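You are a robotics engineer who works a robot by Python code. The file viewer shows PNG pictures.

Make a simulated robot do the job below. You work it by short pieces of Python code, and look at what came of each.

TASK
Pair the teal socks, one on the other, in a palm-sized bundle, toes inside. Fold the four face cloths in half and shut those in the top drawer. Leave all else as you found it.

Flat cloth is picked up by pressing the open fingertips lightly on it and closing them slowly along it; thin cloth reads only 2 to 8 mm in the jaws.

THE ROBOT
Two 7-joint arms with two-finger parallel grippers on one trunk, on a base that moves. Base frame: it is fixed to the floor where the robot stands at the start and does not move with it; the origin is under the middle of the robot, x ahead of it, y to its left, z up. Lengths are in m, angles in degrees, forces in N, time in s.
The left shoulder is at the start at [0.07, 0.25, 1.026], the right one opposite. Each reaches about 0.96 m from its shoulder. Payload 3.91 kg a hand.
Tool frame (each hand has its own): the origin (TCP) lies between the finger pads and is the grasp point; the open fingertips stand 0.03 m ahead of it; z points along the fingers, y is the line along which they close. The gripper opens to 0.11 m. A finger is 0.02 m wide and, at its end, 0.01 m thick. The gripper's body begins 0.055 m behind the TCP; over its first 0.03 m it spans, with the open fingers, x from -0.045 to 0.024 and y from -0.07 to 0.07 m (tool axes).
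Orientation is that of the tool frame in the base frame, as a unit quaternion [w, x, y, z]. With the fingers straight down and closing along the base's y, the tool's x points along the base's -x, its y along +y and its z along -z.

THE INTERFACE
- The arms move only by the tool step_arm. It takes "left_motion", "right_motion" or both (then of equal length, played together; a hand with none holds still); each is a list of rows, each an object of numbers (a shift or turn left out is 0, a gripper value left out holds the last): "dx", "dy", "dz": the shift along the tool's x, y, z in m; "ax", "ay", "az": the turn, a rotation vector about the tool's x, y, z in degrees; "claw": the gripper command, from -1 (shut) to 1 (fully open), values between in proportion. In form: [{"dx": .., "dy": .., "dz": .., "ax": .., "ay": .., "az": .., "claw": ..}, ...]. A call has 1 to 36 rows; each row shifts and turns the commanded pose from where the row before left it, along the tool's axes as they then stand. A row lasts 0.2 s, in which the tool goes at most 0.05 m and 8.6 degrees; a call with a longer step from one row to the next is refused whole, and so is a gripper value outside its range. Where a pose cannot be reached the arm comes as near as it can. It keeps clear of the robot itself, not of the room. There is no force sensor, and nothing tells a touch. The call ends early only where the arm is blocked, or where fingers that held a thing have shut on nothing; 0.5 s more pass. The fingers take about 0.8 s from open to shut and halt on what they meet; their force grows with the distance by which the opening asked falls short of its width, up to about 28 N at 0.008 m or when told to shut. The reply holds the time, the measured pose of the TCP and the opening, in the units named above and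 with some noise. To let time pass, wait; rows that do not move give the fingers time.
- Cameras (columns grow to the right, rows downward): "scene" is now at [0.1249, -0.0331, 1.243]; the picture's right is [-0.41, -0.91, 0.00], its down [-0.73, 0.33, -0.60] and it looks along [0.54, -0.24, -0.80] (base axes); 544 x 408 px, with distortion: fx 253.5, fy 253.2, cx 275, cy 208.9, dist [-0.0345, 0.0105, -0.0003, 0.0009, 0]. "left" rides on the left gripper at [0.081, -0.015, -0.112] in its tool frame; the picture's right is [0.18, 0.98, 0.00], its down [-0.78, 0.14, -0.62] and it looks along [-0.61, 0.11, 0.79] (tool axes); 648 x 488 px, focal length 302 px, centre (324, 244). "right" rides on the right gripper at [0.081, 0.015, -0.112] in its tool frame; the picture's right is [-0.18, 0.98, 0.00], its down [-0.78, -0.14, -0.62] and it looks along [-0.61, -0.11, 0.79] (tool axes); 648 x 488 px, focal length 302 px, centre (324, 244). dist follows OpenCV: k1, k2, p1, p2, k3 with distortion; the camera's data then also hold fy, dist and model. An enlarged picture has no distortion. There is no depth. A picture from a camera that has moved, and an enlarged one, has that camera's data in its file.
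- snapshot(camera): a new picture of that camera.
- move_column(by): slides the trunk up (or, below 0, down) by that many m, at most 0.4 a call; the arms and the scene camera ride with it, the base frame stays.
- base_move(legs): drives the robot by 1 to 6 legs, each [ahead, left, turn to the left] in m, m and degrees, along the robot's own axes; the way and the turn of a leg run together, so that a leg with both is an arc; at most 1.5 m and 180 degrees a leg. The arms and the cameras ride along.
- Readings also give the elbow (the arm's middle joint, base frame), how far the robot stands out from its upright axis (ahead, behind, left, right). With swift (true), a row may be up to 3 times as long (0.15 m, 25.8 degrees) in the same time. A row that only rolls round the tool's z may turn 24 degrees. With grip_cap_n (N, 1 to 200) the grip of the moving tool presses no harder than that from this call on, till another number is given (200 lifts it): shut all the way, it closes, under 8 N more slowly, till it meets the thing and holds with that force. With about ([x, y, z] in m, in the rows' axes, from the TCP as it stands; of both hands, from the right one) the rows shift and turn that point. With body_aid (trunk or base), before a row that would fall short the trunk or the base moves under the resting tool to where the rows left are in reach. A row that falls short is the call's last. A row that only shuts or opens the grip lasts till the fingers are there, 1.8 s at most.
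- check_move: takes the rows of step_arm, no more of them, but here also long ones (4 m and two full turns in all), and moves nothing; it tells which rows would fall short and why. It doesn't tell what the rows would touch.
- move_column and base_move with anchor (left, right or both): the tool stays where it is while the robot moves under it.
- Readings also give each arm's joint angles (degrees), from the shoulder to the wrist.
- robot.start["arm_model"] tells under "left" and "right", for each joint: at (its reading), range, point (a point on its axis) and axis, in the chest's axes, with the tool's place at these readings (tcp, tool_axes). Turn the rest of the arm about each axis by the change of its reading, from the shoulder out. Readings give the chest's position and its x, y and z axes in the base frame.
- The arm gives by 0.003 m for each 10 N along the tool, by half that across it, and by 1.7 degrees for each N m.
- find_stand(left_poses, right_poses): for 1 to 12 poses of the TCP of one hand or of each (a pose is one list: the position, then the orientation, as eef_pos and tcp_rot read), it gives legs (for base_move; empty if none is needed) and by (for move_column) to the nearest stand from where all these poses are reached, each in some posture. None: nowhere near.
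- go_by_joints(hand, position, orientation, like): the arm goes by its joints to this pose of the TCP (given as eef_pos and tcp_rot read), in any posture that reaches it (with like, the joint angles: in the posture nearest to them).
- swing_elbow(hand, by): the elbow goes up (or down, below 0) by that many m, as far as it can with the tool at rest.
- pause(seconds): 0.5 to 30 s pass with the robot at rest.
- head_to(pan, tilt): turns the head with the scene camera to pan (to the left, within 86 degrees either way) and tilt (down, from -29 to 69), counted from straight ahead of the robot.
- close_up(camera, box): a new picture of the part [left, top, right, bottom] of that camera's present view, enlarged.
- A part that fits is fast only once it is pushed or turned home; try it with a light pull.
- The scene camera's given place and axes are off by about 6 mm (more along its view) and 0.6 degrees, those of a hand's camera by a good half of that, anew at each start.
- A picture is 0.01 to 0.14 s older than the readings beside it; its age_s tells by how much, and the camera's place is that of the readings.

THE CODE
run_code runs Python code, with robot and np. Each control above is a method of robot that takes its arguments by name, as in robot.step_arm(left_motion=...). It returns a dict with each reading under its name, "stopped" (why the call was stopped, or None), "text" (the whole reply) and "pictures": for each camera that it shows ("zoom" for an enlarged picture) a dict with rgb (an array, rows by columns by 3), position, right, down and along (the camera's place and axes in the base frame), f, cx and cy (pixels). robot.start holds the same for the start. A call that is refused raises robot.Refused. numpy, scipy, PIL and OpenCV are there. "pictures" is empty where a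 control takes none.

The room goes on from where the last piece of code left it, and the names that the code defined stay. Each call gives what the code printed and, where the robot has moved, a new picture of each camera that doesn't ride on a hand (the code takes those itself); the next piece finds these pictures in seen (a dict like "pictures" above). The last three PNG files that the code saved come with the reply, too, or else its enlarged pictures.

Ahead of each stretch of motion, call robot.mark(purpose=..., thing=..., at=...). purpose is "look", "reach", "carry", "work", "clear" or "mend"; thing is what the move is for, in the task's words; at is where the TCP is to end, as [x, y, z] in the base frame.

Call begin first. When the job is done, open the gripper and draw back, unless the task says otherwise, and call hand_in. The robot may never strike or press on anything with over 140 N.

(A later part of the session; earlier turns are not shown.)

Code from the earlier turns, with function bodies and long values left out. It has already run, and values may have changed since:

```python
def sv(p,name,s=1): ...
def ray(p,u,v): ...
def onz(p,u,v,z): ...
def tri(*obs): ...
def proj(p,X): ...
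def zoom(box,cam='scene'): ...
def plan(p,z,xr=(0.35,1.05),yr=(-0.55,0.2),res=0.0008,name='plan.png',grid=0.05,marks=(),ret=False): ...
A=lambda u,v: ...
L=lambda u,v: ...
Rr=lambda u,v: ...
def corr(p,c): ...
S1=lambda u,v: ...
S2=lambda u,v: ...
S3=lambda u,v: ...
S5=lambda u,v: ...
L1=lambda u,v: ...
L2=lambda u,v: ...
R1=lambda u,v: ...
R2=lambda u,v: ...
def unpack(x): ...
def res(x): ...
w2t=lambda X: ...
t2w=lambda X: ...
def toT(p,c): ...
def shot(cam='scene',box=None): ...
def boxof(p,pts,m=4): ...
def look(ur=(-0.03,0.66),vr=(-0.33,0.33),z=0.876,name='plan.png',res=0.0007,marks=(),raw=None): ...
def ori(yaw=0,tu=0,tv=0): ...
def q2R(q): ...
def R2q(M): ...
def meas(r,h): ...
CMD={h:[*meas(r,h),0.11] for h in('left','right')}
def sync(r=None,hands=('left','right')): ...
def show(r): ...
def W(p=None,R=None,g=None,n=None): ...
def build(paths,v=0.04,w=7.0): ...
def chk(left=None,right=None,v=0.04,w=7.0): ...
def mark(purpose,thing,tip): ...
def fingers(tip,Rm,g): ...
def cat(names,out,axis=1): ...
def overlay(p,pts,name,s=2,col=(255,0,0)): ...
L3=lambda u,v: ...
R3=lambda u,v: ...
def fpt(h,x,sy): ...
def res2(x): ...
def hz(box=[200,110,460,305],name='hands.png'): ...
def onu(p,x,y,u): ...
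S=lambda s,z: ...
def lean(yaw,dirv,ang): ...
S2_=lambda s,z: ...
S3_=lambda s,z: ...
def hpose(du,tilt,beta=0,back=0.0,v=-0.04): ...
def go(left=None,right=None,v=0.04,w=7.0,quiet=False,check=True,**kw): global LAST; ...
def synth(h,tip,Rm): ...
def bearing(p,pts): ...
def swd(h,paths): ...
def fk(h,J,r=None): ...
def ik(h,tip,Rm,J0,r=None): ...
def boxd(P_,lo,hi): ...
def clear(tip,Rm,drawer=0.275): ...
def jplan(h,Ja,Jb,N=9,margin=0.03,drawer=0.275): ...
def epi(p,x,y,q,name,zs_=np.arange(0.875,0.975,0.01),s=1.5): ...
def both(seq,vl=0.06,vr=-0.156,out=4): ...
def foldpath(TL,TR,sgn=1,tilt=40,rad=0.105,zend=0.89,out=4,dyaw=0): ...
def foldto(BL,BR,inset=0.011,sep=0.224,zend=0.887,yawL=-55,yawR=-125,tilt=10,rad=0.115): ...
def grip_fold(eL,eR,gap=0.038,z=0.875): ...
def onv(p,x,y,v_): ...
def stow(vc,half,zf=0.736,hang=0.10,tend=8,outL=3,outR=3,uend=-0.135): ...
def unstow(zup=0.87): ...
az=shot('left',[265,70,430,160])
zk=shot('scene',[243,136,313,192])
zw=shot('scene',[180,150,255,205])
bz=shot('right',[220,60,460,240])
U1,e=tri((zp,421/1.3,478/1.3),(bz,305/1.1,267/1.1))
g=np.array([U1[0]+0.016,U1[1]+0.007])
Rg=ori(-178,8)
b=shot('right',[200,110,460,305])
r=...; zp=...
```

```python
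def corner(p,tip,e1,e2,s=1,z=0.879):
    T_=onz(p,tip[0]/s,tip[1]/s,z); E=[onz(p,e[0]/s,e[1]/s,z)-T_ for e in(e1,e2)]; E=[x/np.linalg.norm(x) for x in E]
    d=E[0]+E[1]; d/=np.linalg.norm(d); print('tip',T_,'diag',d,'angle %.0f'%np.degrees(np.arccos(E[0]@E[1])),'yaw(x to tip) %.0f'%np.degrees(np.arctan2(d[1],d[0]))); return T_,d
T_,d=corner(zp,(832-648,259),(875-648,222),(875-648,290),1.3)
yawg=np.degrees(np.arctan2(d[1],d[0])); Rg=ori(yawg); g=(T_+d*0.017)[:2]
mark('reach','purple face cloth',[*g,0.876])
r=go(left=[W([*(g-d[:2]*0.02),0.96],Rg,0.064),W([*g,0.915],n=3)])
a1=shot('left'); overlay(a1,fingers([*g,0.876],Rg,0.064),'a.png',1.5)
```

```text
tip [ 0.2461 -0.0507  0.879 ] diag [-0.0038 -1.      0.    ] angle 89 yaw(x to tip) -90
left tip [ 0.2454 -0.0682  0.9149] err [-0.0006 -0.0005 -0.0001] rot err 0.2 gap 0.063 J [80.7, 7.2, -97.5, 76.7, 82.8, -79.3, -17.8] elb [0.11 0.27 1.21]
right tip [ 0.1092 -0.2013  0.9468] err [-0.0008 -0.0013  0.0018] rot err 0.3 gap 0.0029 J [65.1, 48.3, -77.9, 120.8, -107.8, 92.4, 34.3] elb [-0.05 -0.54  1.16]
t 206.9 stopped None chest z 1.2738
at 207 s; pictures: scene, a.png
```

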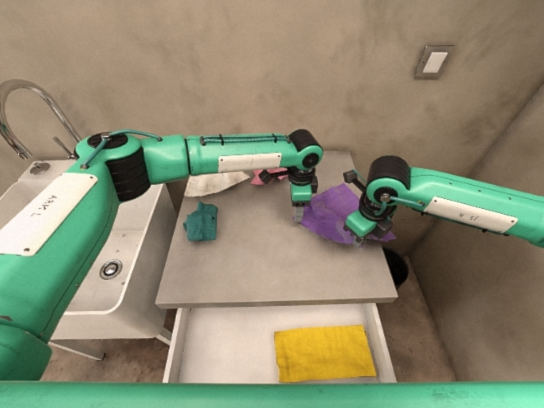

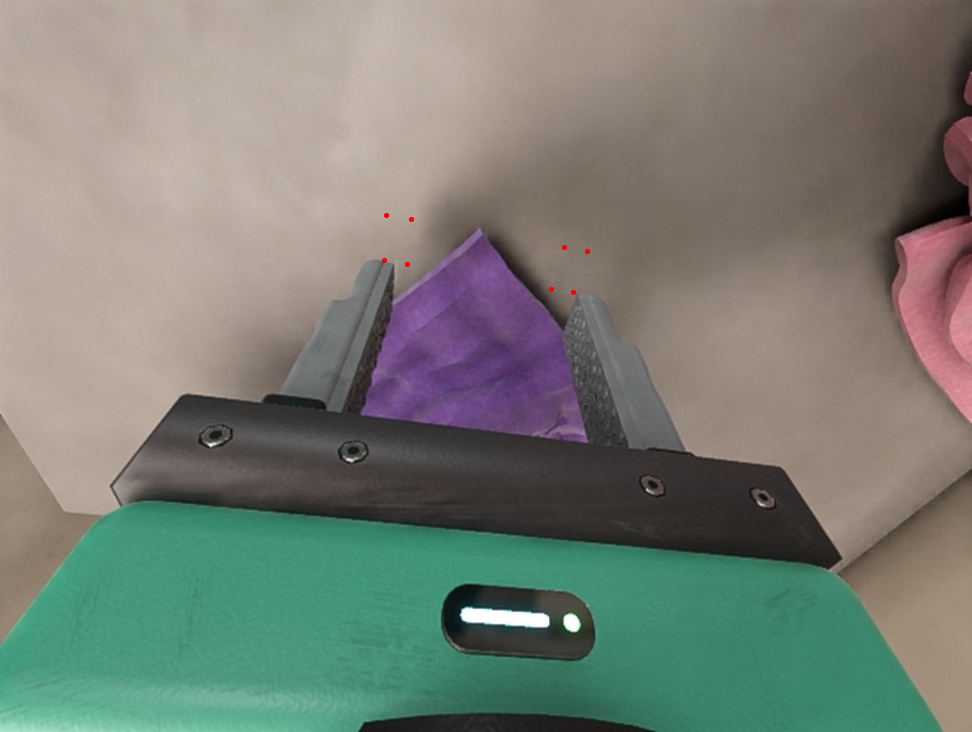

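```python
X,e=tri((zp,(832-648)/1.3,259/1.3),(a1,481/1.5,229/1.5)); print(X,e)
T_,d=corner(a1,(481,229),(400,298),(555,322),1.5,z=max(0.878,X[2]))
g=(T_+d*0.017)[:2]
def pinch(g,Rg,gap,z=0.875):
    return [W([*g,0.888],Rg,gap,n=2),W([*g,z],n=2),W(g=0.012,n=5),W(g=0.0,n=2),W(n=1)]
r=go(left=pinch(g,Rg,0.064,0.874))
a2=shot('left',[200,110,460,305]); sv(a2,'a.png')
if r['left_finger_gap']>0.002:
    mark('work','purple face cloth',[0.03,0.075,1.14])
    r=go(left=[W([0.225,-0.05,0.93],n=3),W([0.14,0.03,1.06],ori(-90,0,-4)),W([0.04,0.075,1.145],ori(-90,0,-4),n=4)],
         right=[W([0.11,-0.195,0.97],ori(-135)),W([0.08,-0.165,1.07],ori(-110,0,4)),W([0.04,-0.143,1.145],ori(-90,0,4))])
    ys=shot('scene',[190,140,390,320]); sv(ys,'ys.png',1.8)
    _=hz([0,0,648,488])
```

```text
[ 0.2414 -0.0512  0.8863] [0.0013368895101816033, 0.001336889510181584]
tip [ 0.2419 -0.0525  0.8863] diag [ 0.0801 -0.9968  0.    ] angle 86 yaw(x to tip) -85
left tip [ 0.2426 -0.0701  0.8744] err [-0.0007 -0.0006  0.0004] rot err 0.4 gap 0.004 J [77.9, 6.1, -99.7, 74.3, 81.3, -76.1, -18.3] elb [0.11 0.27 1.19]
right tip [ 0.1092 -0.2014  0.9466] err [-0.0008 -0.0014  0.0016] rot err 0.3 gap 0.0029 J [65.1, 48.3, -77.9, 120.8, -107.8, 92.4, 34.3] elb [-0.05 -0.54  1.16]
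t 215.4 stopped None chest z 1.2737
left tip [0.0395 0.0761 1.1455] err [-0.0005  0.0011  0.0005] rot err 0.3 gap 0.004 J [99.4, 35.5, -83.4, 129.0, 103.1, -90.3, 6.1] elb [0.06 0.46 1.33]
right tip [ 0.0378 -0.1422  1.1466] err [-0.0022  0.0008  0.0016] rot err 0.1 gap 0.0029 J [87.4, 43.1, -69.9, 131.6, -79.1, 100.8, -1.8] elb [ 0.   -0.51  1.27]
t 218.3 stopped None chest z 1.2752
at 220 s; pictures: scene, a.png, ys.png, hands.png
```

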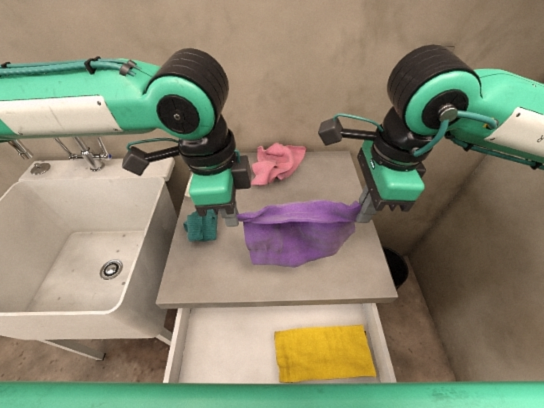

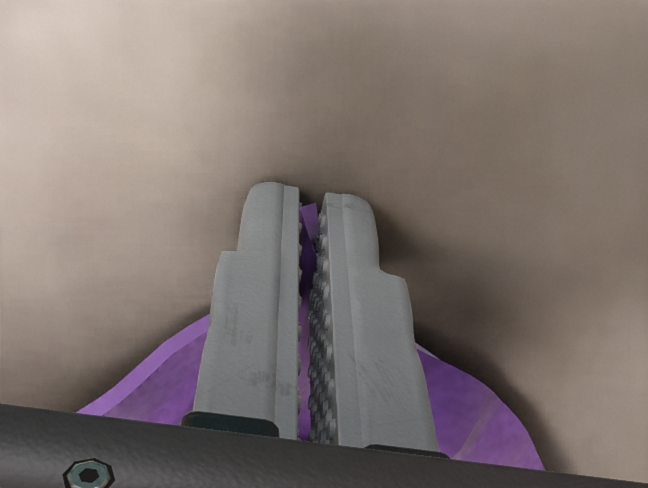

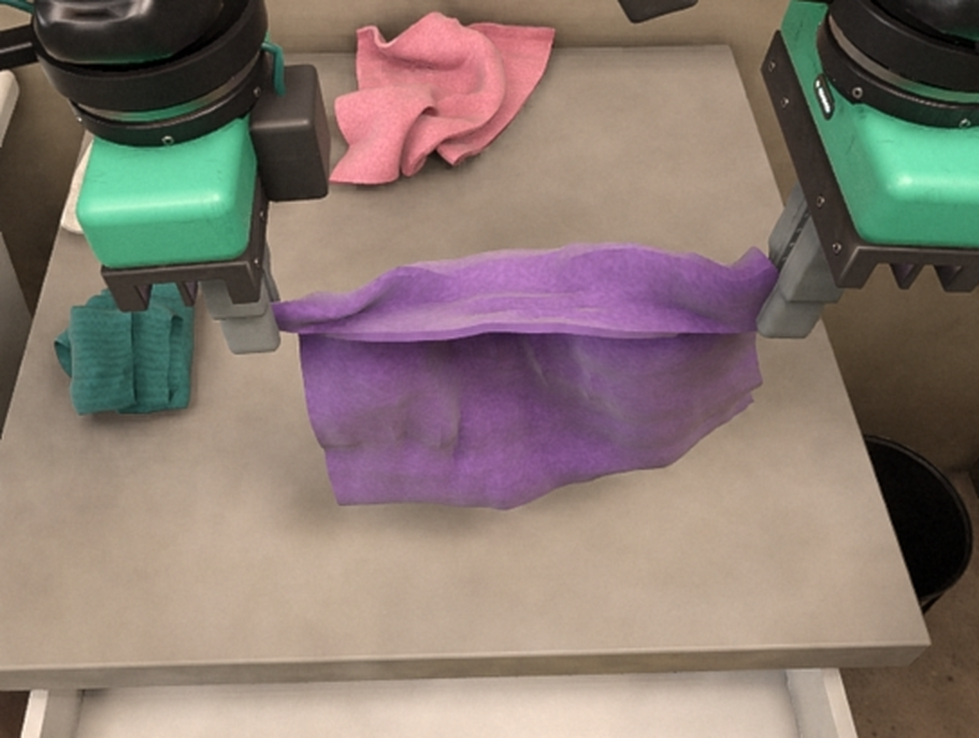

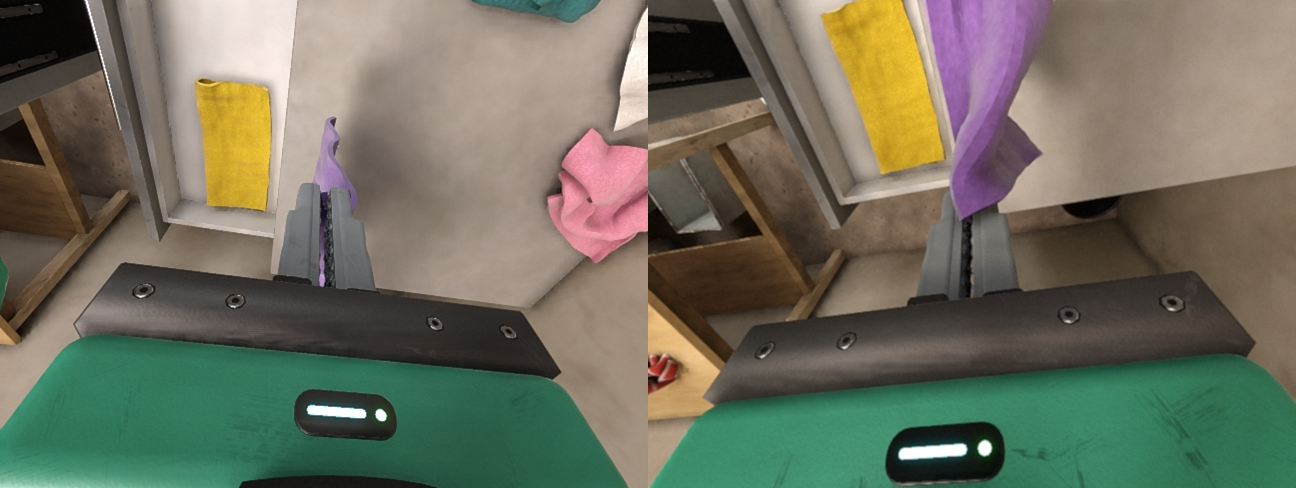

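```python
a1,b1=_
print('BR',tri((ys,762/1.8,382/1.8),(b1,394,153)),tri((ys,752/1.8,402/1.8),(b1,394,153)),'BL',tri((ys,339/1.8,504/1.8),(a1,333,118)))
seq=[(-0.05,1.13,-20,3),(-0.075,1.06,-26,3),(-0.06,1.0,-24,3),(-0.005,0.985,-12,3),(0.08,0.975,-4,4),(0.17,0.965,0,4),(0.245,0.962,0,3)]
_=chk(*both(seq,vl=0.075,vr=-0.143))
```

```text
BR (array([ 0.0964, -0.1759,  1.0135]), [0.006540259601495314, 0.0065402596014953835]) (array([ 0.1009, -0.1816,  0.9864]), [0.002921617070641482, 0.002921617070641309]) BL (array([0.0535, 0.0558, 0.964 ]), [0.00128064867306083, 0.0012806486730607537])
23 rows: every row is in reach
at 223 s; pictures: scene
```

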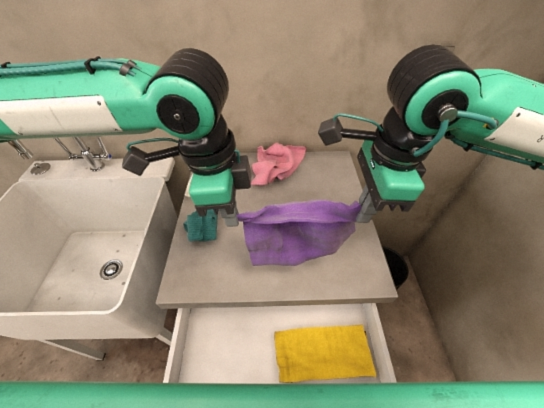

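```python
r=go(*both(seq,vl=0.075,vr=-0.143))
ys=shot('scene',[200,180,370,308]); sv(ys,'ys.png',1.8)
a1,b1=hz([0,0,648,488])
```

```text
left tip [0.2455 0.0749 0.9614] err [ 0.0005 -0.0001 -0.0006] rot err 0.7 gap 0.004 J [84.1, 29.1, -95.4, 93.8, 86.4, -78.0, -23.6] elb [0.08 0.42 1.24]
right tip [ 0.2452 -0.1429  0.9636] err [0.0002 0.0001 0.0016] rot err 0.3 gap 0.0029 J [73.9, 34.3, -80.9, 95.2, -101.1, 87.3, -31.9] elb [ 0.03 -0.46  1.18]
t 228.8 stopped None chest z 1.2751
at 229 s; pictures: scene, ys.png, hands.png
```

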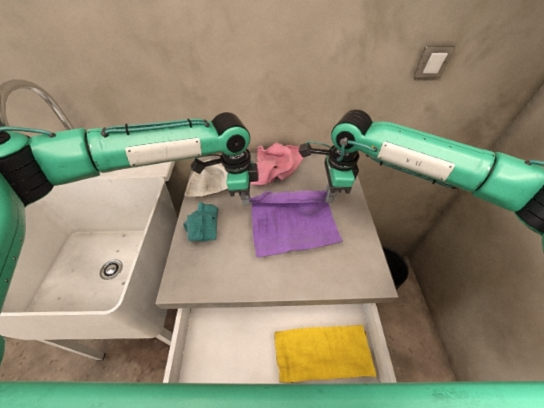

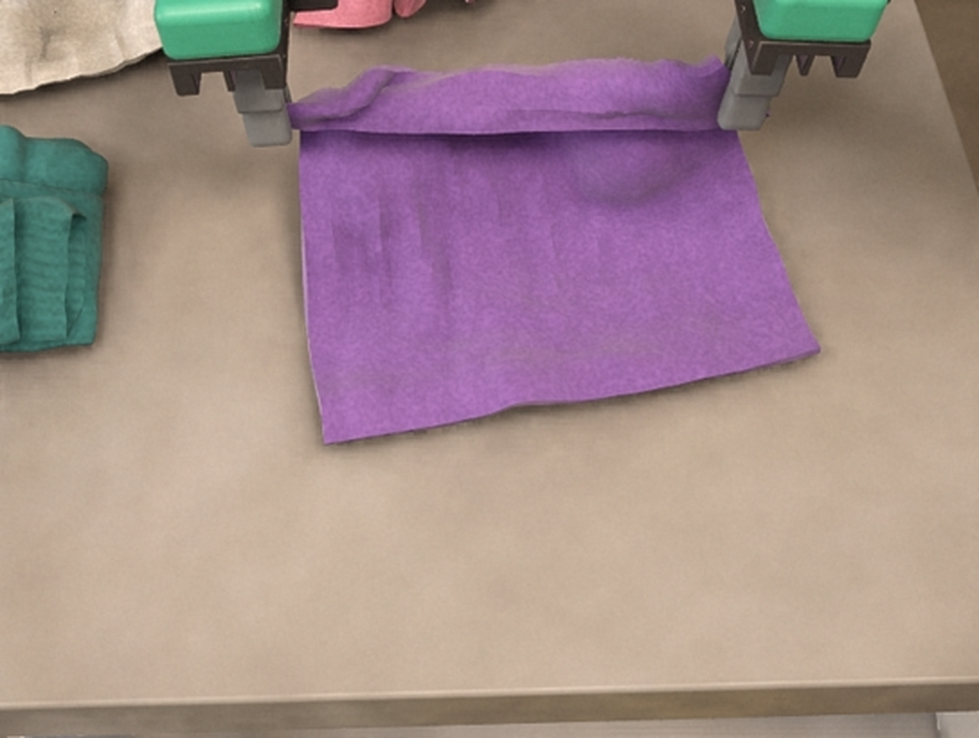

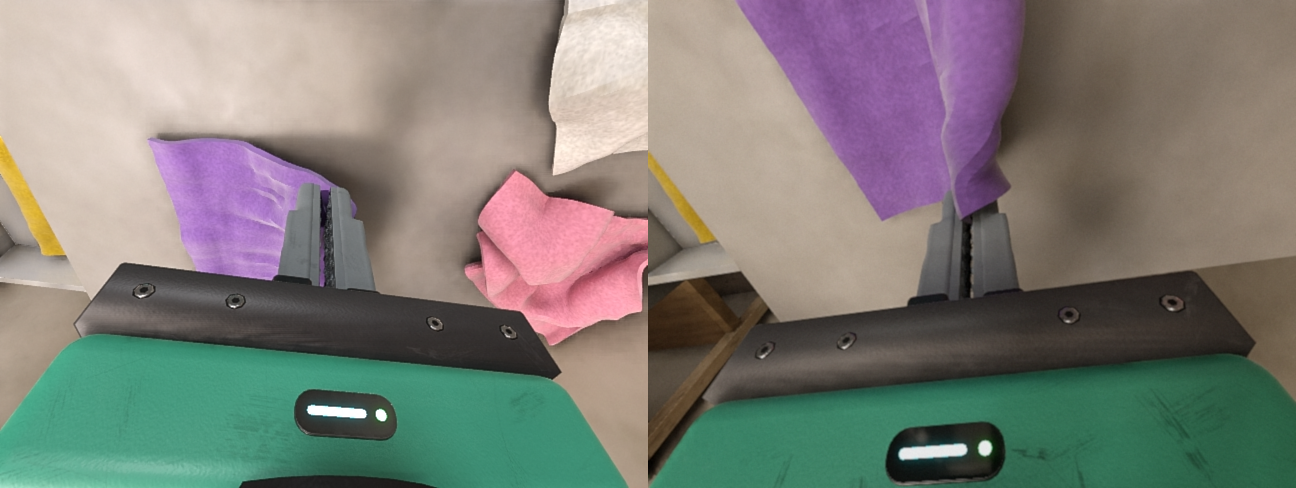

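```python
BL=(onz(ys,325/1.8,442/1.8,0.88)+onz(a1,149,138,0.88))/2; BR=(onz(ys,820/1.8,350/1.8,0.88)+onz(b1,234,220,0.88))/2; print(BL,BR,np.linalg.norm(BL-BR))
LP,RP=foldto(BL,BR,inset=0.002,sep=0.221); print(LP[-1]['p'],RP[-1]['p'])
mark('work','purple face cloth',LP[-1]['p'])
r=go(LP,RP)
ys=shot('scene',[210,190,380,318]); sv(ys,'ys.png',1.8)
_=hz([150,70,510,340])
```

```text
[0.1166 0.0528 0.88  ] [ 0.1592 -0.1873  0.88  ] 0.24379587021497476
[0.1206 0.0419 0.887 ] [ 0.1592 -0.1757  0.887 ]
left tip [0.1214 0.0409 0.8882] err [ 0.0008 -0.0009  0.0012] rot err 0.4 gap 0.0038 J [75.9, 26.5, -101.7, 114.5, 60.3, -79.6, 49.6] elb [0.08 0.41 1.18]
right tip [ 0.1586 -0.1751  0.8893] err [-0.0006  0.0006  0.0023] rot err 0.2 gap 0.0029 J [64.7, 43.6, -86.2, 114.8, -122.2, 81.7, 5.9] elb [-0.03 -0.51  1.15]
t 231.8 stopped None chest z 1.2748
at 232 s; pictures: scene, ys.png, hands.png
```

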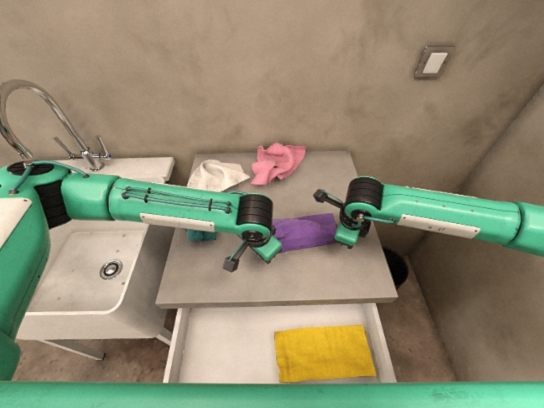

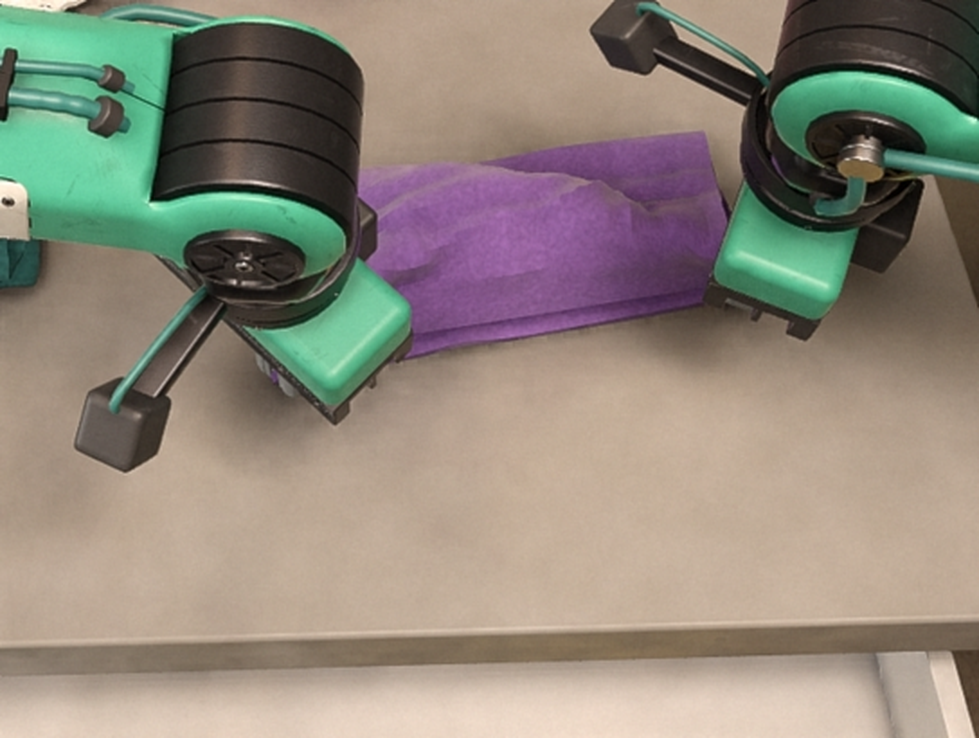

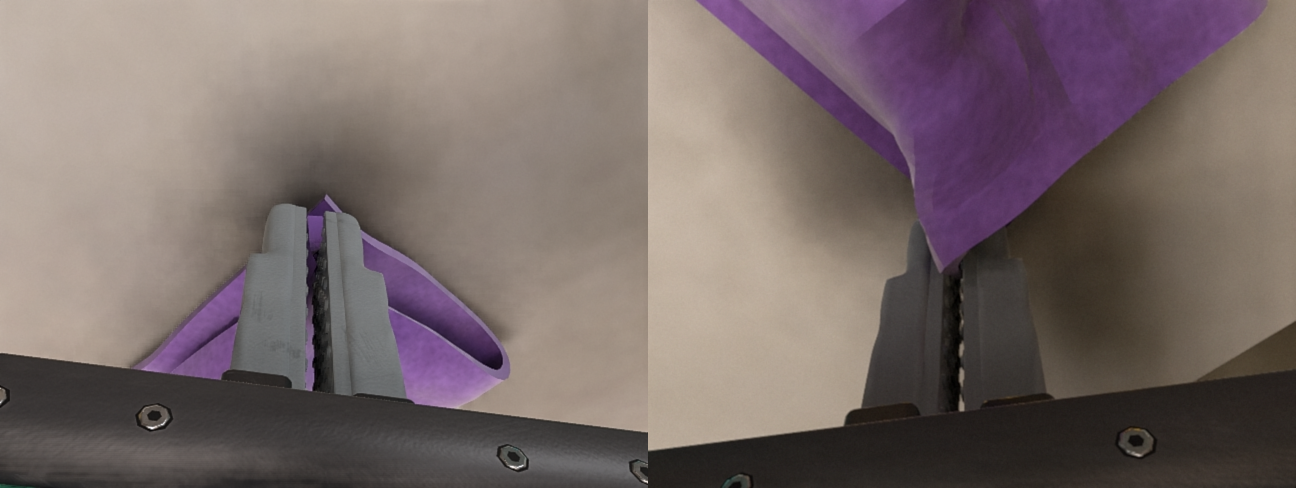

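```python
def release_fold(BL,BR,adv=0.008):
    BL=np.array(BL[:2]);BR=np.array(BR[:2]); e=(BL-BR)/np.linalg.norm(BL-BR); nrm=np.array([e[1],-e[0]]); dy=-np.degrees(np.arctan2(e[0],e[1])); c=(BL+BR)/2; o=[]
    for h,s in(('left',1),('right',-1)):
        p=CMD[h][0].copy(); f=lambda a,b,z:p+np.array([*(-nrm*a+e*s*b),z])
        o.append([W(f(adv,0.0,0),n=2),W(f(adv+0.002,0.002,0.003),g=0.025,n=2),W(f(adv+0.008,0.009,0.03),n=2),W([*(c+nrm*0.12+e*s*0.092),0.955],ori(-90+dy,-4),0.04)])
    return o
mark('clear','purple face cloth',[0.24,0.04,0.955])
r=go(*release_fold(BL,BR))
q1=look((0.05,0.33),(-0.24,0.11),z=0.882,res=0.0004)
a1,b1=hz([0,0,648,488])
```

```text
left tip [0.2399 0.0437 0.955 ] err [-0.0001 -0.0006 -0.    ] rot err 0.5 gap 0.0401 J [84.0, 22.4, -96.0, 88.4, 88.5, -82.8, -12.0] elb [0.1  0.38 1.23]
right tip [ 0.2713 -0.1382  0.9569] err [-0.0008 -0.0013  0.0019] rot err 0.4 gap 0.0409 J [76.3, 28.5, -83.6, 85.5, -99.3, 90.9, -45.0] elb [ 0.05 -0.43  1.19]
t 235.8 stopped None chest z 1.2744
at 236 s; pictures: scene, plan.png, hands.png
```

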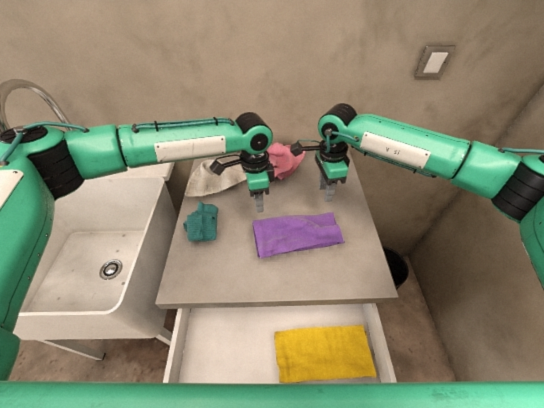

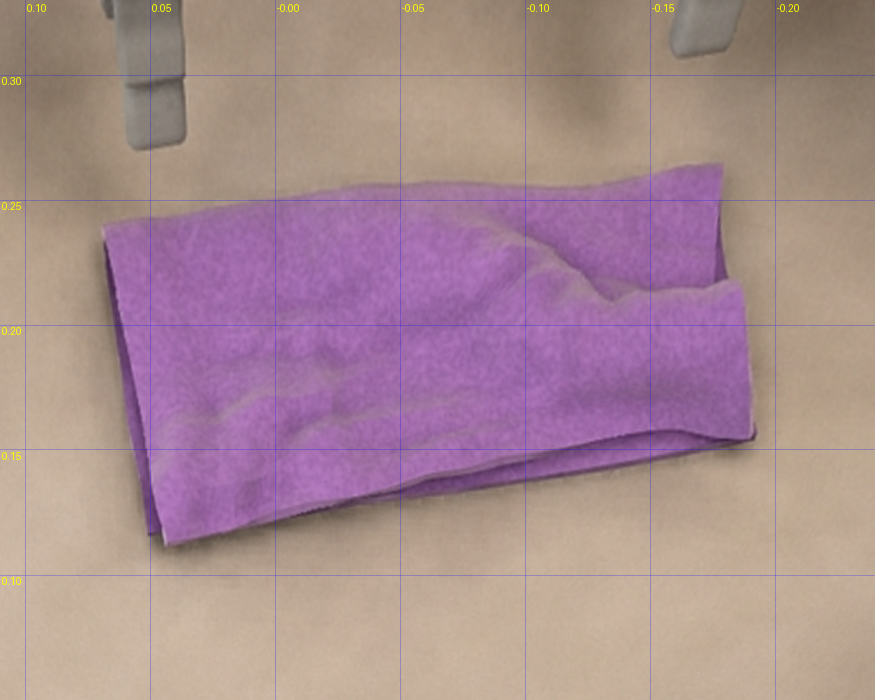

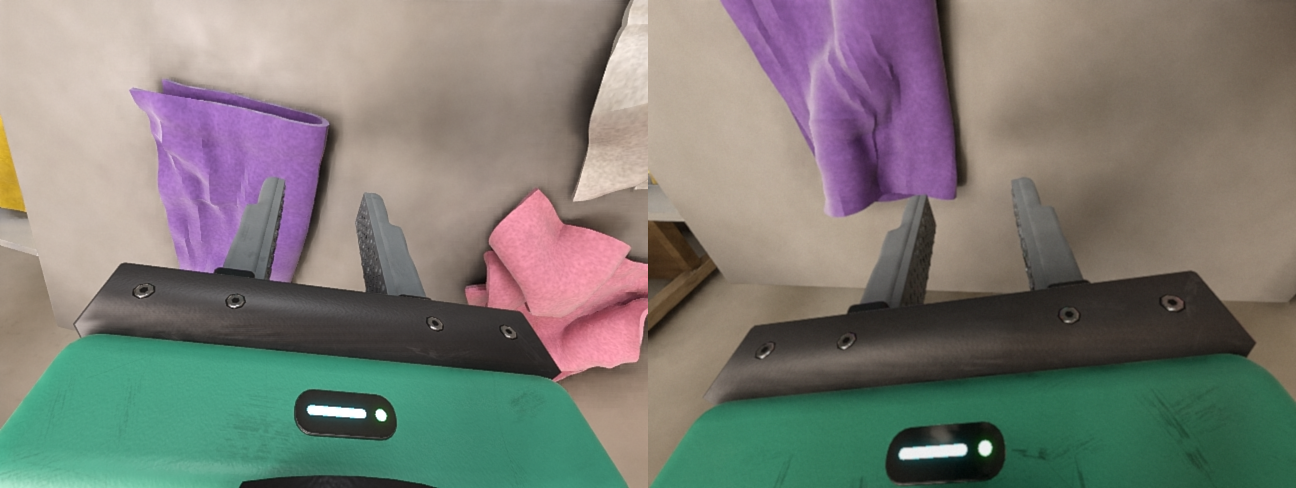

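```python
mark('reach','folded purple face cloth',[0.225,0.037,0.876])
r=go(*grip_fold((0.241,0.039),(0.258,-0.149)))
_=hz(name='h1.png')
if min(r['left_finger_gap'],r['right_finger_gap'])>0.003:
    mark('carry','folded purple face cloth',[-0.125,-0.02,0.76])
    r=go(*both([(0.21,0.935,0,3),(0.14,0.995,0,3),(0.02,1.0,-4,3),(-0.03,0.985,-12,2)],vl=0.025,vr=-0.162,out=3))
    _=hz([0,0,648,488])
```

```text
left tip [0.2199 0.0361 0.8805] err [ 0.0008 -0.0009  0.0055] rot err 0.4 gap 0.0078 J [78.0, 19.9, -98.6, 84.2, 87.4, -79.3, -18.3] elb [0.09 0.36 1.19]
right tip [ 0.2363 -0.151   0.881 ] err [ 0.0002 -0.0001  0.006 ] rot err 0.6 gap 0.0102 J [69.9, 30.3, -85.8, 86.1, -100.9, 87.0, -40.7] elb [ 0.03 -0.44  1.15]
t 238.9 stopped None chest z 1.2731
left tip [-0.0305  0.0236  0.9867] err [-0.0005 -0.0014  0.0017] rot err 0.1 gap 0.0049 J [82.6, 25.4, -95.6, 128.3, 90.1, -81.4, 14.1] elb [0.09 0.4  1.22]
right tip [-0.0308 -0.1616  0.9857] err [-0.0008  0.0004  0.0007] rot err 0.5 gap 0.0065 J [70.3, 48.6, -83.0, 136.9, -93.0, 91.8, -3.8] elb [-0.04 -0.54  1.18]
t 241.6 stopped None chest z 1.2733
at 242 s; pictures: scene, h1.png, hands.png
```

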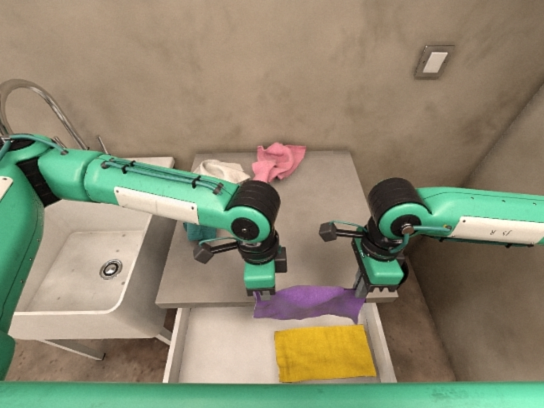

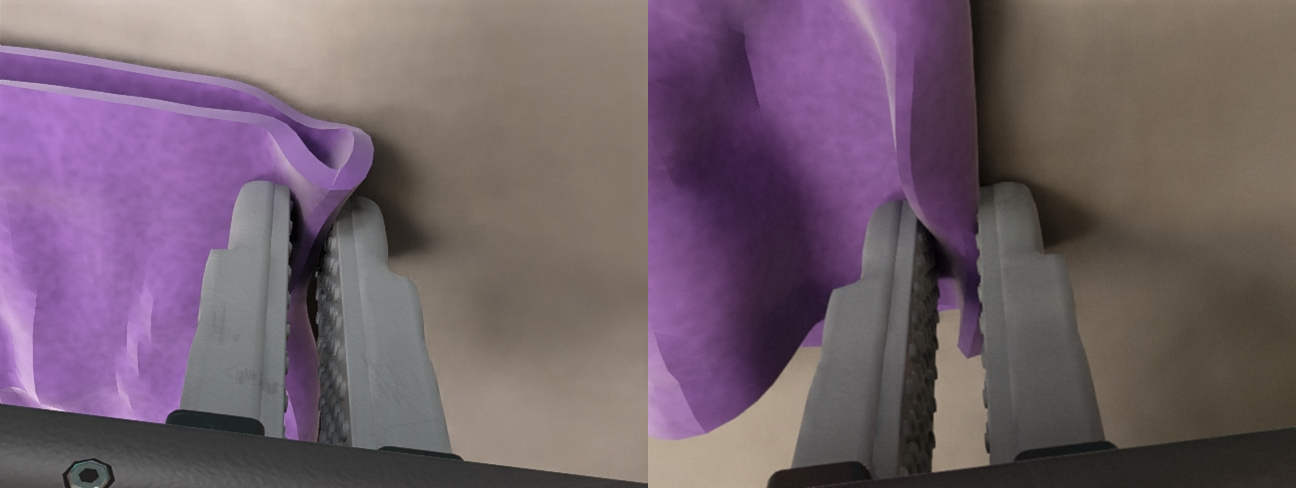

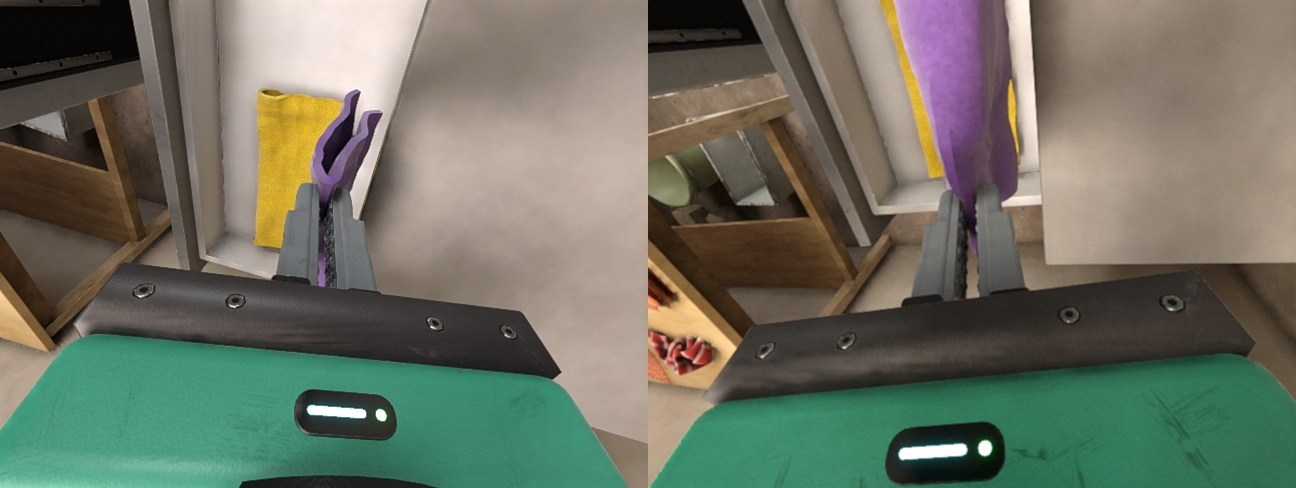

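```python
LP,RP=stow(-0.112,0.0935,zf=0.746,tend=5,uend=-0.132)
r=go(LP,RP)
_=hz([0,0,648,488],'h1.png')
mark('clear','folded purple face cloth',[-0.1,0.0,0.87])
r=go(*unstow())
a1,b1=hz([0,0,648,488])
plan(b1,0.752,(-0.22,0.04),(-0.27,0.05),0.0005,'a.png'); plan(a1,0.752,(-0.22,0.04),(-0.27,0.05),0.0005,'b.png'); cat(['b.png','a.png'],'ab.png')
```

```text
left tip [-0.1331 -0.0201  0.7616] err [-0.0011 -0.0016  0.0016] rot err 0.1 gap 0.0048 J [59.0, 8.7, -121.6, 121.4, 38.3, -80.6, 38.4] elb [0.05 0.29 1.06]
right tip [-0.1318 -0.2054  0.7609] err [0.0002 0.0001 0.0009] rot err 0.4 gap 0.0065 J [38.6, 56.1, -104.5, 135.9, -158.5, 74.0, 2.4] elb [-0.16 -0.57  1.08]
t 249.1 stopped None chest z 1.2737
left tip [-0.1011  0.0005  0.8717] err [-0.0011 -0.001   0.0017] rot err 0.5 gap 0.0398 J [70.0, 17.8, -108.2, 129.0, 65.5, -77.4, 26.5] elb [0.08 0.35 1.14]
right tip [-0.1013 -0.1664  0.8711] err [-0.0013 -0.0009  0.0011] rot err 0.3 gap 0.0403 J [53.5, 50.2, -93.9, 140.9, -122.0, 85.5, 0.4] elb [-0.09 -0.55  1.11]
t 251.5 stopped None chest z 1.2752
at 252 s; pictures: scene, h1.png, hands.png, ab.png
```

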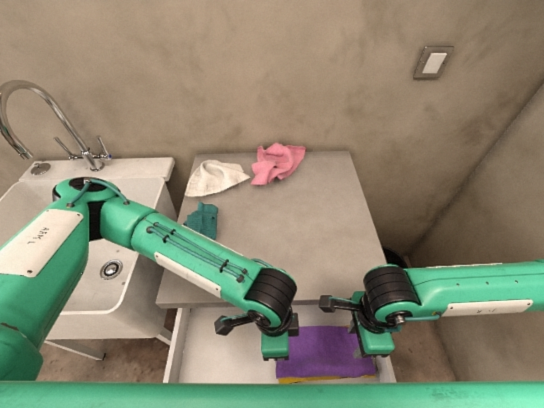

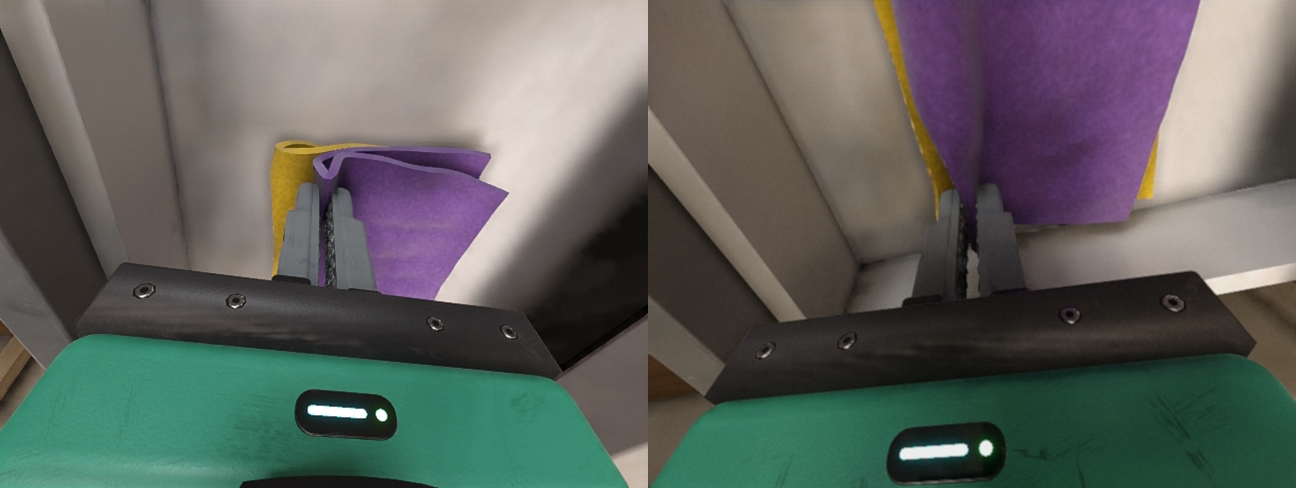

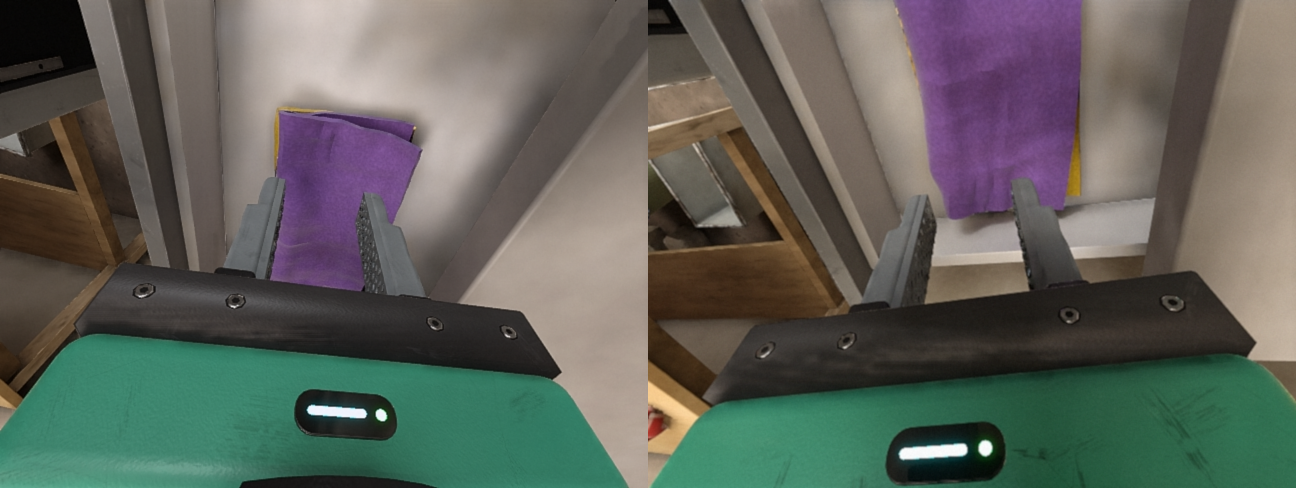

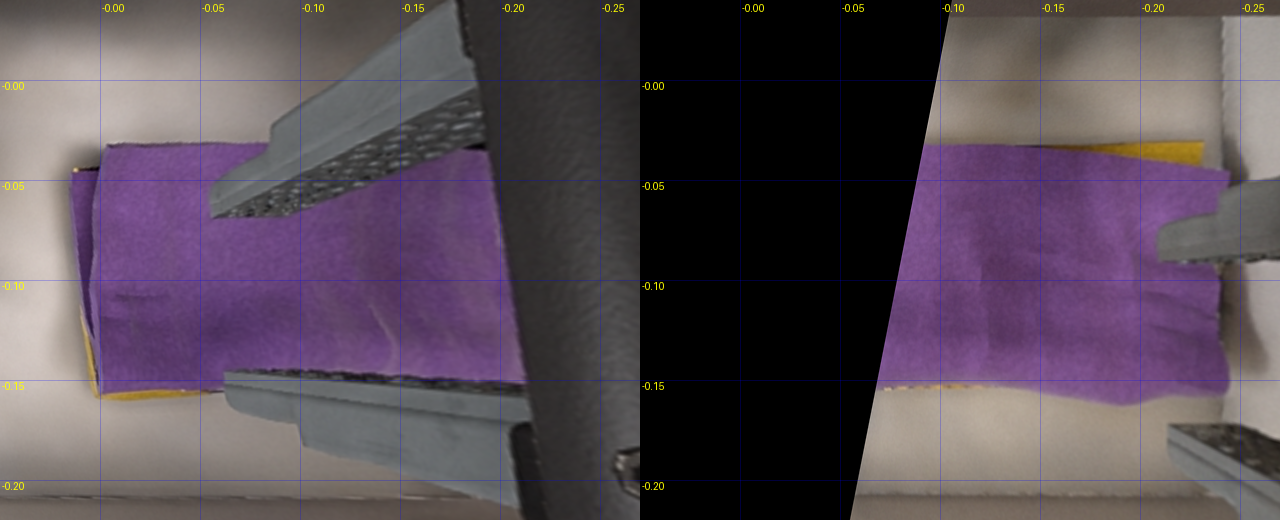

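```python
bz=shot('right',[260,100,460,250]); sv(bz,'bz.png',1.3)
zk=shot('scene',[243,136,313,192])
T_,d=corner(zk,(385/1.3,417/1.3),(345/1.3,380/1.3),(440/1.3,385/1.3),1,z=0.88)
mark('reach','pink face cloth',[*(T_+d*0.016)[:2],0.877])
r=go(left=[W([-0.04,0.03,0.935],ori(-90,-15,-3),n=2),W([0.1,0.12,0.99],ori(-80,0,-3)),W([0.2,0.17,1.02],ori(-55,5),0.06)],
     right=[W([-0.04,-0.16,0.935],ori(-95,-15,3)),W([0.18,-0.12,0.98],ori(-130,5)),W([T_[0]-0.02,T_[1],0.945],ori(-180,20),0.05)])
b1=shot('right'); sv(b1,'r.png',1.5)
```

```text
tip [ 0.4141 -0.0257  0.88  ] diag [ 0.9885 -0.1509  0.    ] angle 87 yaw(x to tip) -9
left tip [0.2005 0.1706 1.0196] err [ 0.0005  0.0006 -0.0004] rot err 0.4 gap 0.0601 J [89.7, 43.7, -94.7, 111.3, 83.4, -83.7, 14.8] elb [0.03 0.51 1.27]
right tip [ 0.395  -0.0263  0.9475] err [ 0.0009 -0.0006  0.0025] rot err 0.3 gap 0.0503 J [71.1, 11.0, -76.5, 68.8, -127.6, 80.2, 55.1] elb [ 0.08 -0.31  1.15]
t 256.1 stopped None chest z 1.2743
at 256 s; pictures: scene, bz.png, r.png
```

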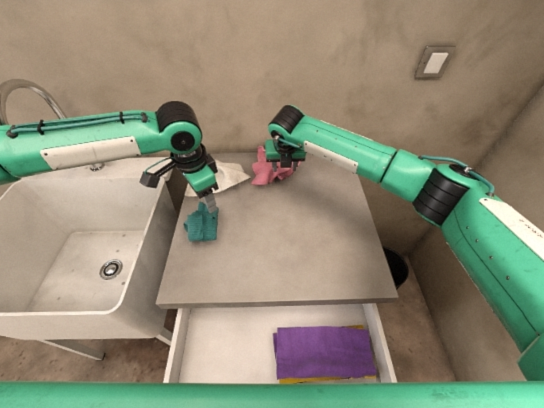

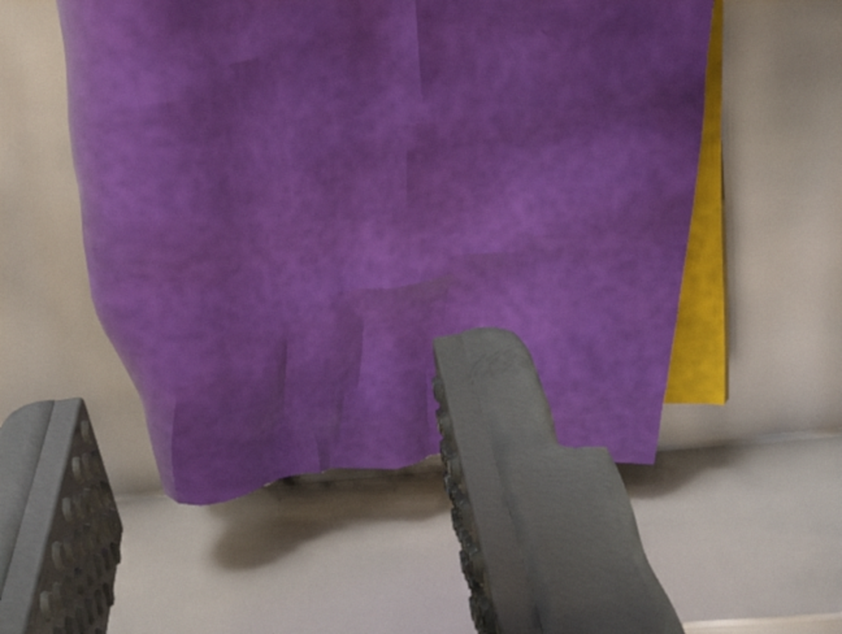

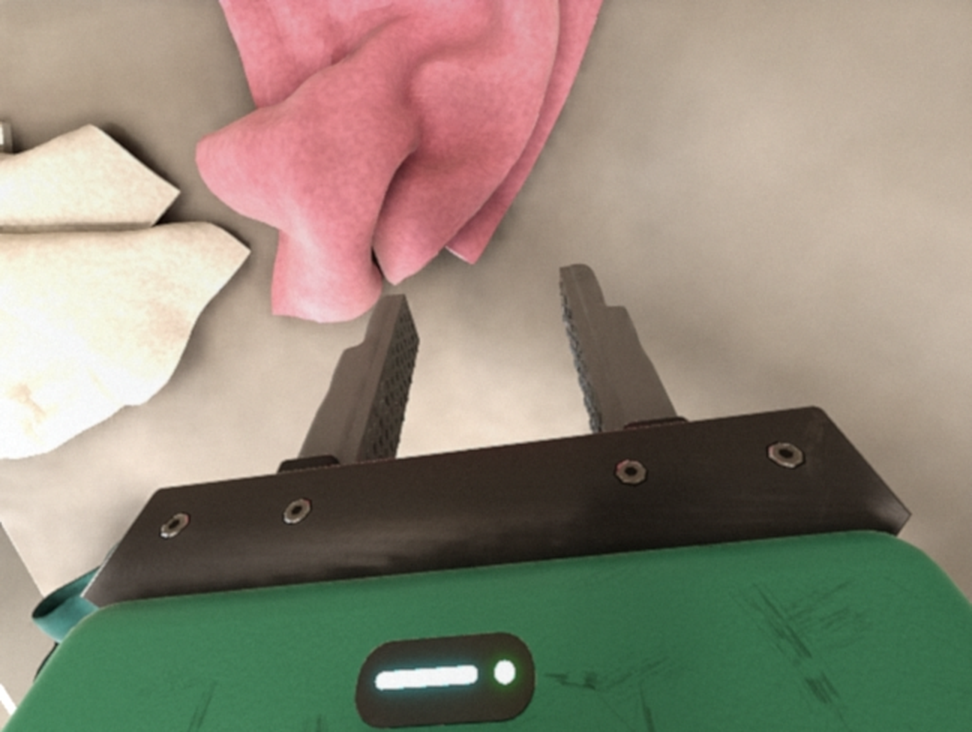

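```python
bz=shot('right',[110,70,380,240])
P1,e=tri((zk,94/1.3,458/1.3),(b1,272/1.5,313/1.5)); print('P1',P1,e)
print('P2',tri((zk,385/1.3,417/1.3),(b1,473/1.5,262/1.5)),'W2',tri((zk,91/1.3,398/1.3),(b1,250/1.5,250/1.5)),'notch',tri((zk,141/1.3,373/1.3),(b1,278/1.5,231/1.5)),'pleat',tri((zk,270/1.3,441/1.3),(b1,394/1.5,285/1.5)))
plan(bz,0.882,(0.36,0.5),(-0.06,0.13),0.0002,'plan.png',grid=0.02)
```

```text
P1 [0.3972 0.083  0.8824] [0.0038757085708166087, 0.0038757085708165523]
P2 (array([ 0.4054, -0.0219,  0.8891]), [0.0034512677607262, 0.003451267760726204]) W2 (array([0.4286, 0.0847, 0.8819]), [0.0032464547889717427, 0.003246454788971633]) notch (array([0.4344, 0.0657, 0.8878]), [0.0027671688713850106, 0.0027671688713849845]) pleat (array([0.4008, 0.0191, 0.8836]), [0.0028985641812013076, 0.002898564181201321])
at 256 s; pictures: plan.png
```

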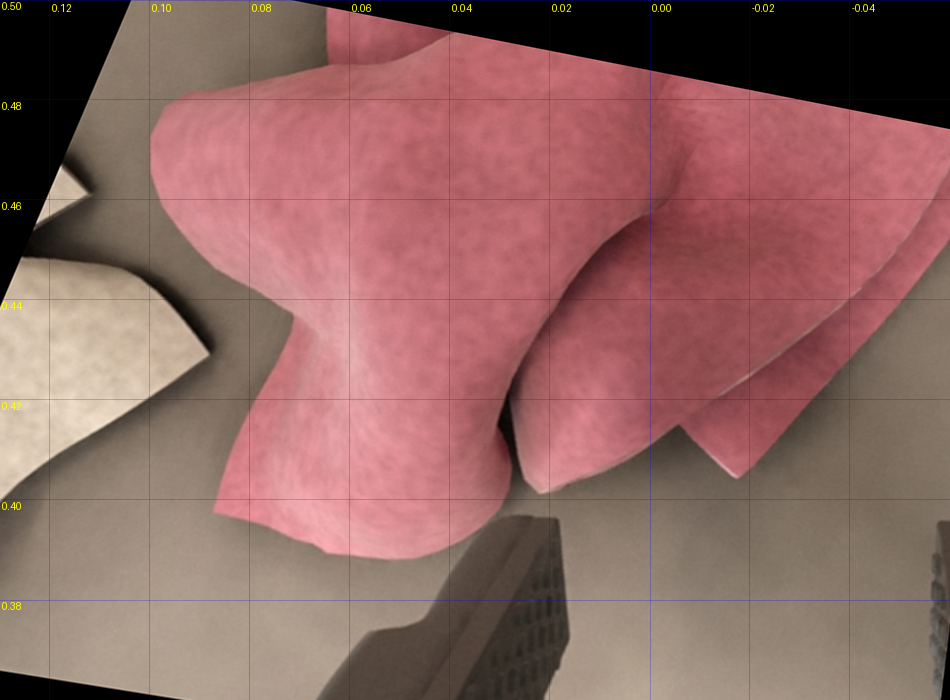

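```python
d=np.array([0.42,-0.907]); cl=np.array([0.907,0.42]); g=np.array([0.3975,0.084])+d*0.016-cl*0.004
Rg=lean(-65,d,8)
mark('reach','pink face cloth',[*g,0.876])
r=go(left=[W([0.3,0.13,0.99],ori(-62,4,-4),0.046,n=3),W([*(g-d*0.008),0.92],Rg,n=4)],right=[W([0.32,-0.12,0.99],ori(-165,10)),W([0.24,-0.19,1.0],ori(-150,0),0.06)])
a1=shot('left'); overlay(a1,fingers([*g,0.877],Rg,0.046),'a.png',1.5)
```

```text
left tip [0.3971 0.0743 0.92  ] err [-0.0002 -0.0008  0.    ] rot err 0.3 gap 0.0461 J [80.1, 17.0, -92.6, 58.6, 87.9, -72.6, -22.1] elb [0.1  0.34 1.2 ]
right tip [ 0.2398 -0.1909  1.0018] err [-0.0002 -0.0009  0.0018] rot err 0.3 gap 0.0602 J [72.6, 37.7, -73.2, 98.2, -103.2, 97.7, 26.3] elb [ 0.01 -0.48  1.18]
t 258.7 stopped None chest z 1.2727
at 259 s; pictures: scene, a.png
```

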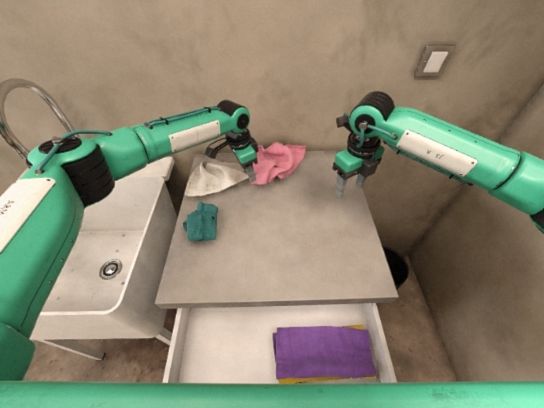

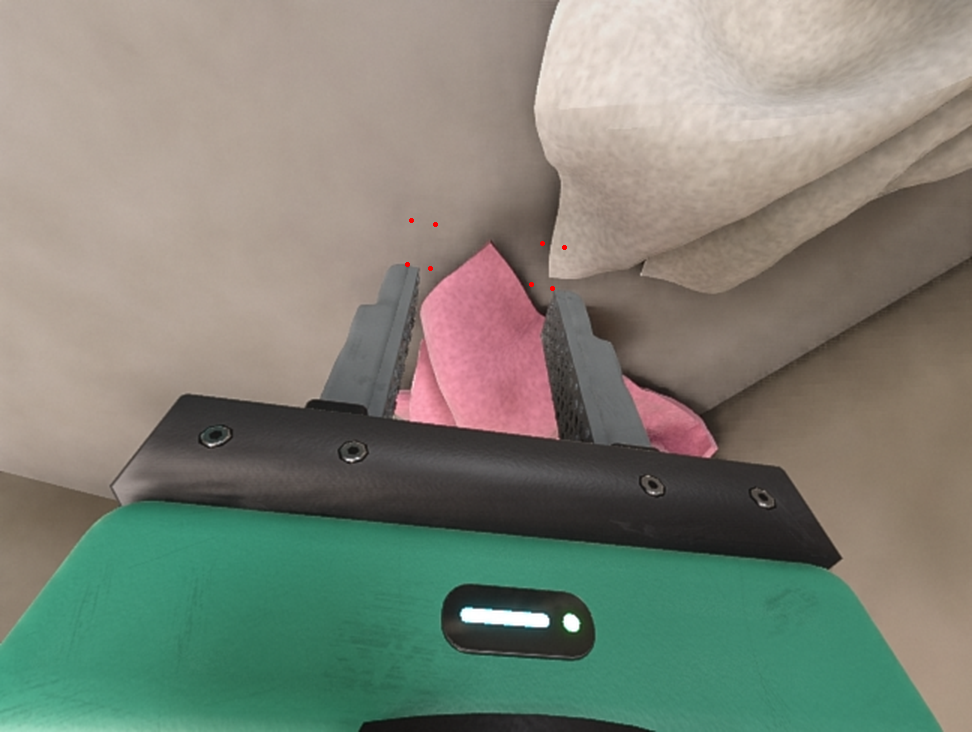

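```python
T_,d_=corner(a1,(489,243),(435,290),(532,305),1.5,z=0.88)
g2=T_[:2]+d*0.016-cl*0.003; print(g,g2)
r=go(left=pinch(g2,Rg,0.046,0.8755))
a2=shot('left',[200,110,460,305]); sv(a2,'a.png')
if r['left_finger_gap']>0.002:
    mark('work','pink face cloth',[0.12,0.06,0.95])
    r=go(left=[W([0.375,0.06,0.93],n=3),W([0.26,0.04,0.985],ori(-55,0,-4),n=4),W([0.12,0.055,0.955],ori(-50,0,-6),n=4)])
    zp=shot('scene',[215,140,375,290]); sv(zp,'b.png',1.6)
```

```text
tip [0.3977 0.0754 0.88  ] diag [ 0.4818 -0.8763  0.    ] angle 77 yaw(x to tip) -61
[0.4006 0.0678] [0.4017 0.0596]
left tip [0.4018 0.0588 0.8775] err [ 0.0002 -0.0008  0.002 ] rot err 0.2 gap 0.0068 J [76.6, 12.9, -92.6, 52.3, 86.0, -70.1, -23.8] elb [0.1  0.31 1.18]
right tip [ 0.2396 -0.191   1.0022] err [-0.0004 -0.001   0.0022] rot err 0.3 gap 0.0602 J [72.6, 37.7, -73.2, 98.2, -103.2, 97.7, 26.2] elb [ 0.01 -0.48  1.18]
t 267.1 stopped None chest z 1.2727
left tip [0.12   0.0553 0.956 ] err [-0.      0.0003  0.001 ] rot err 0.4 gap 0.0042 J [82.7, 32.5, -97.0, 115.4, 80.2, -76.7, 35.2] elb [0.07 0.44 1.23]
right tip [ 0.2399 -0.1909  1.0021] err [-0.0001 -0.0009  0.0021] rot err 0.3 gap 0.0602 J [72.6, 37.7, -73.3, 98.1, -103.3, 97.6, 26.2] elb [ 0.01 -0.48  1.18]
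t 270.5 stopped None chest z 1.2734
at 271 s; pictures: scene, a.png, b.png
```

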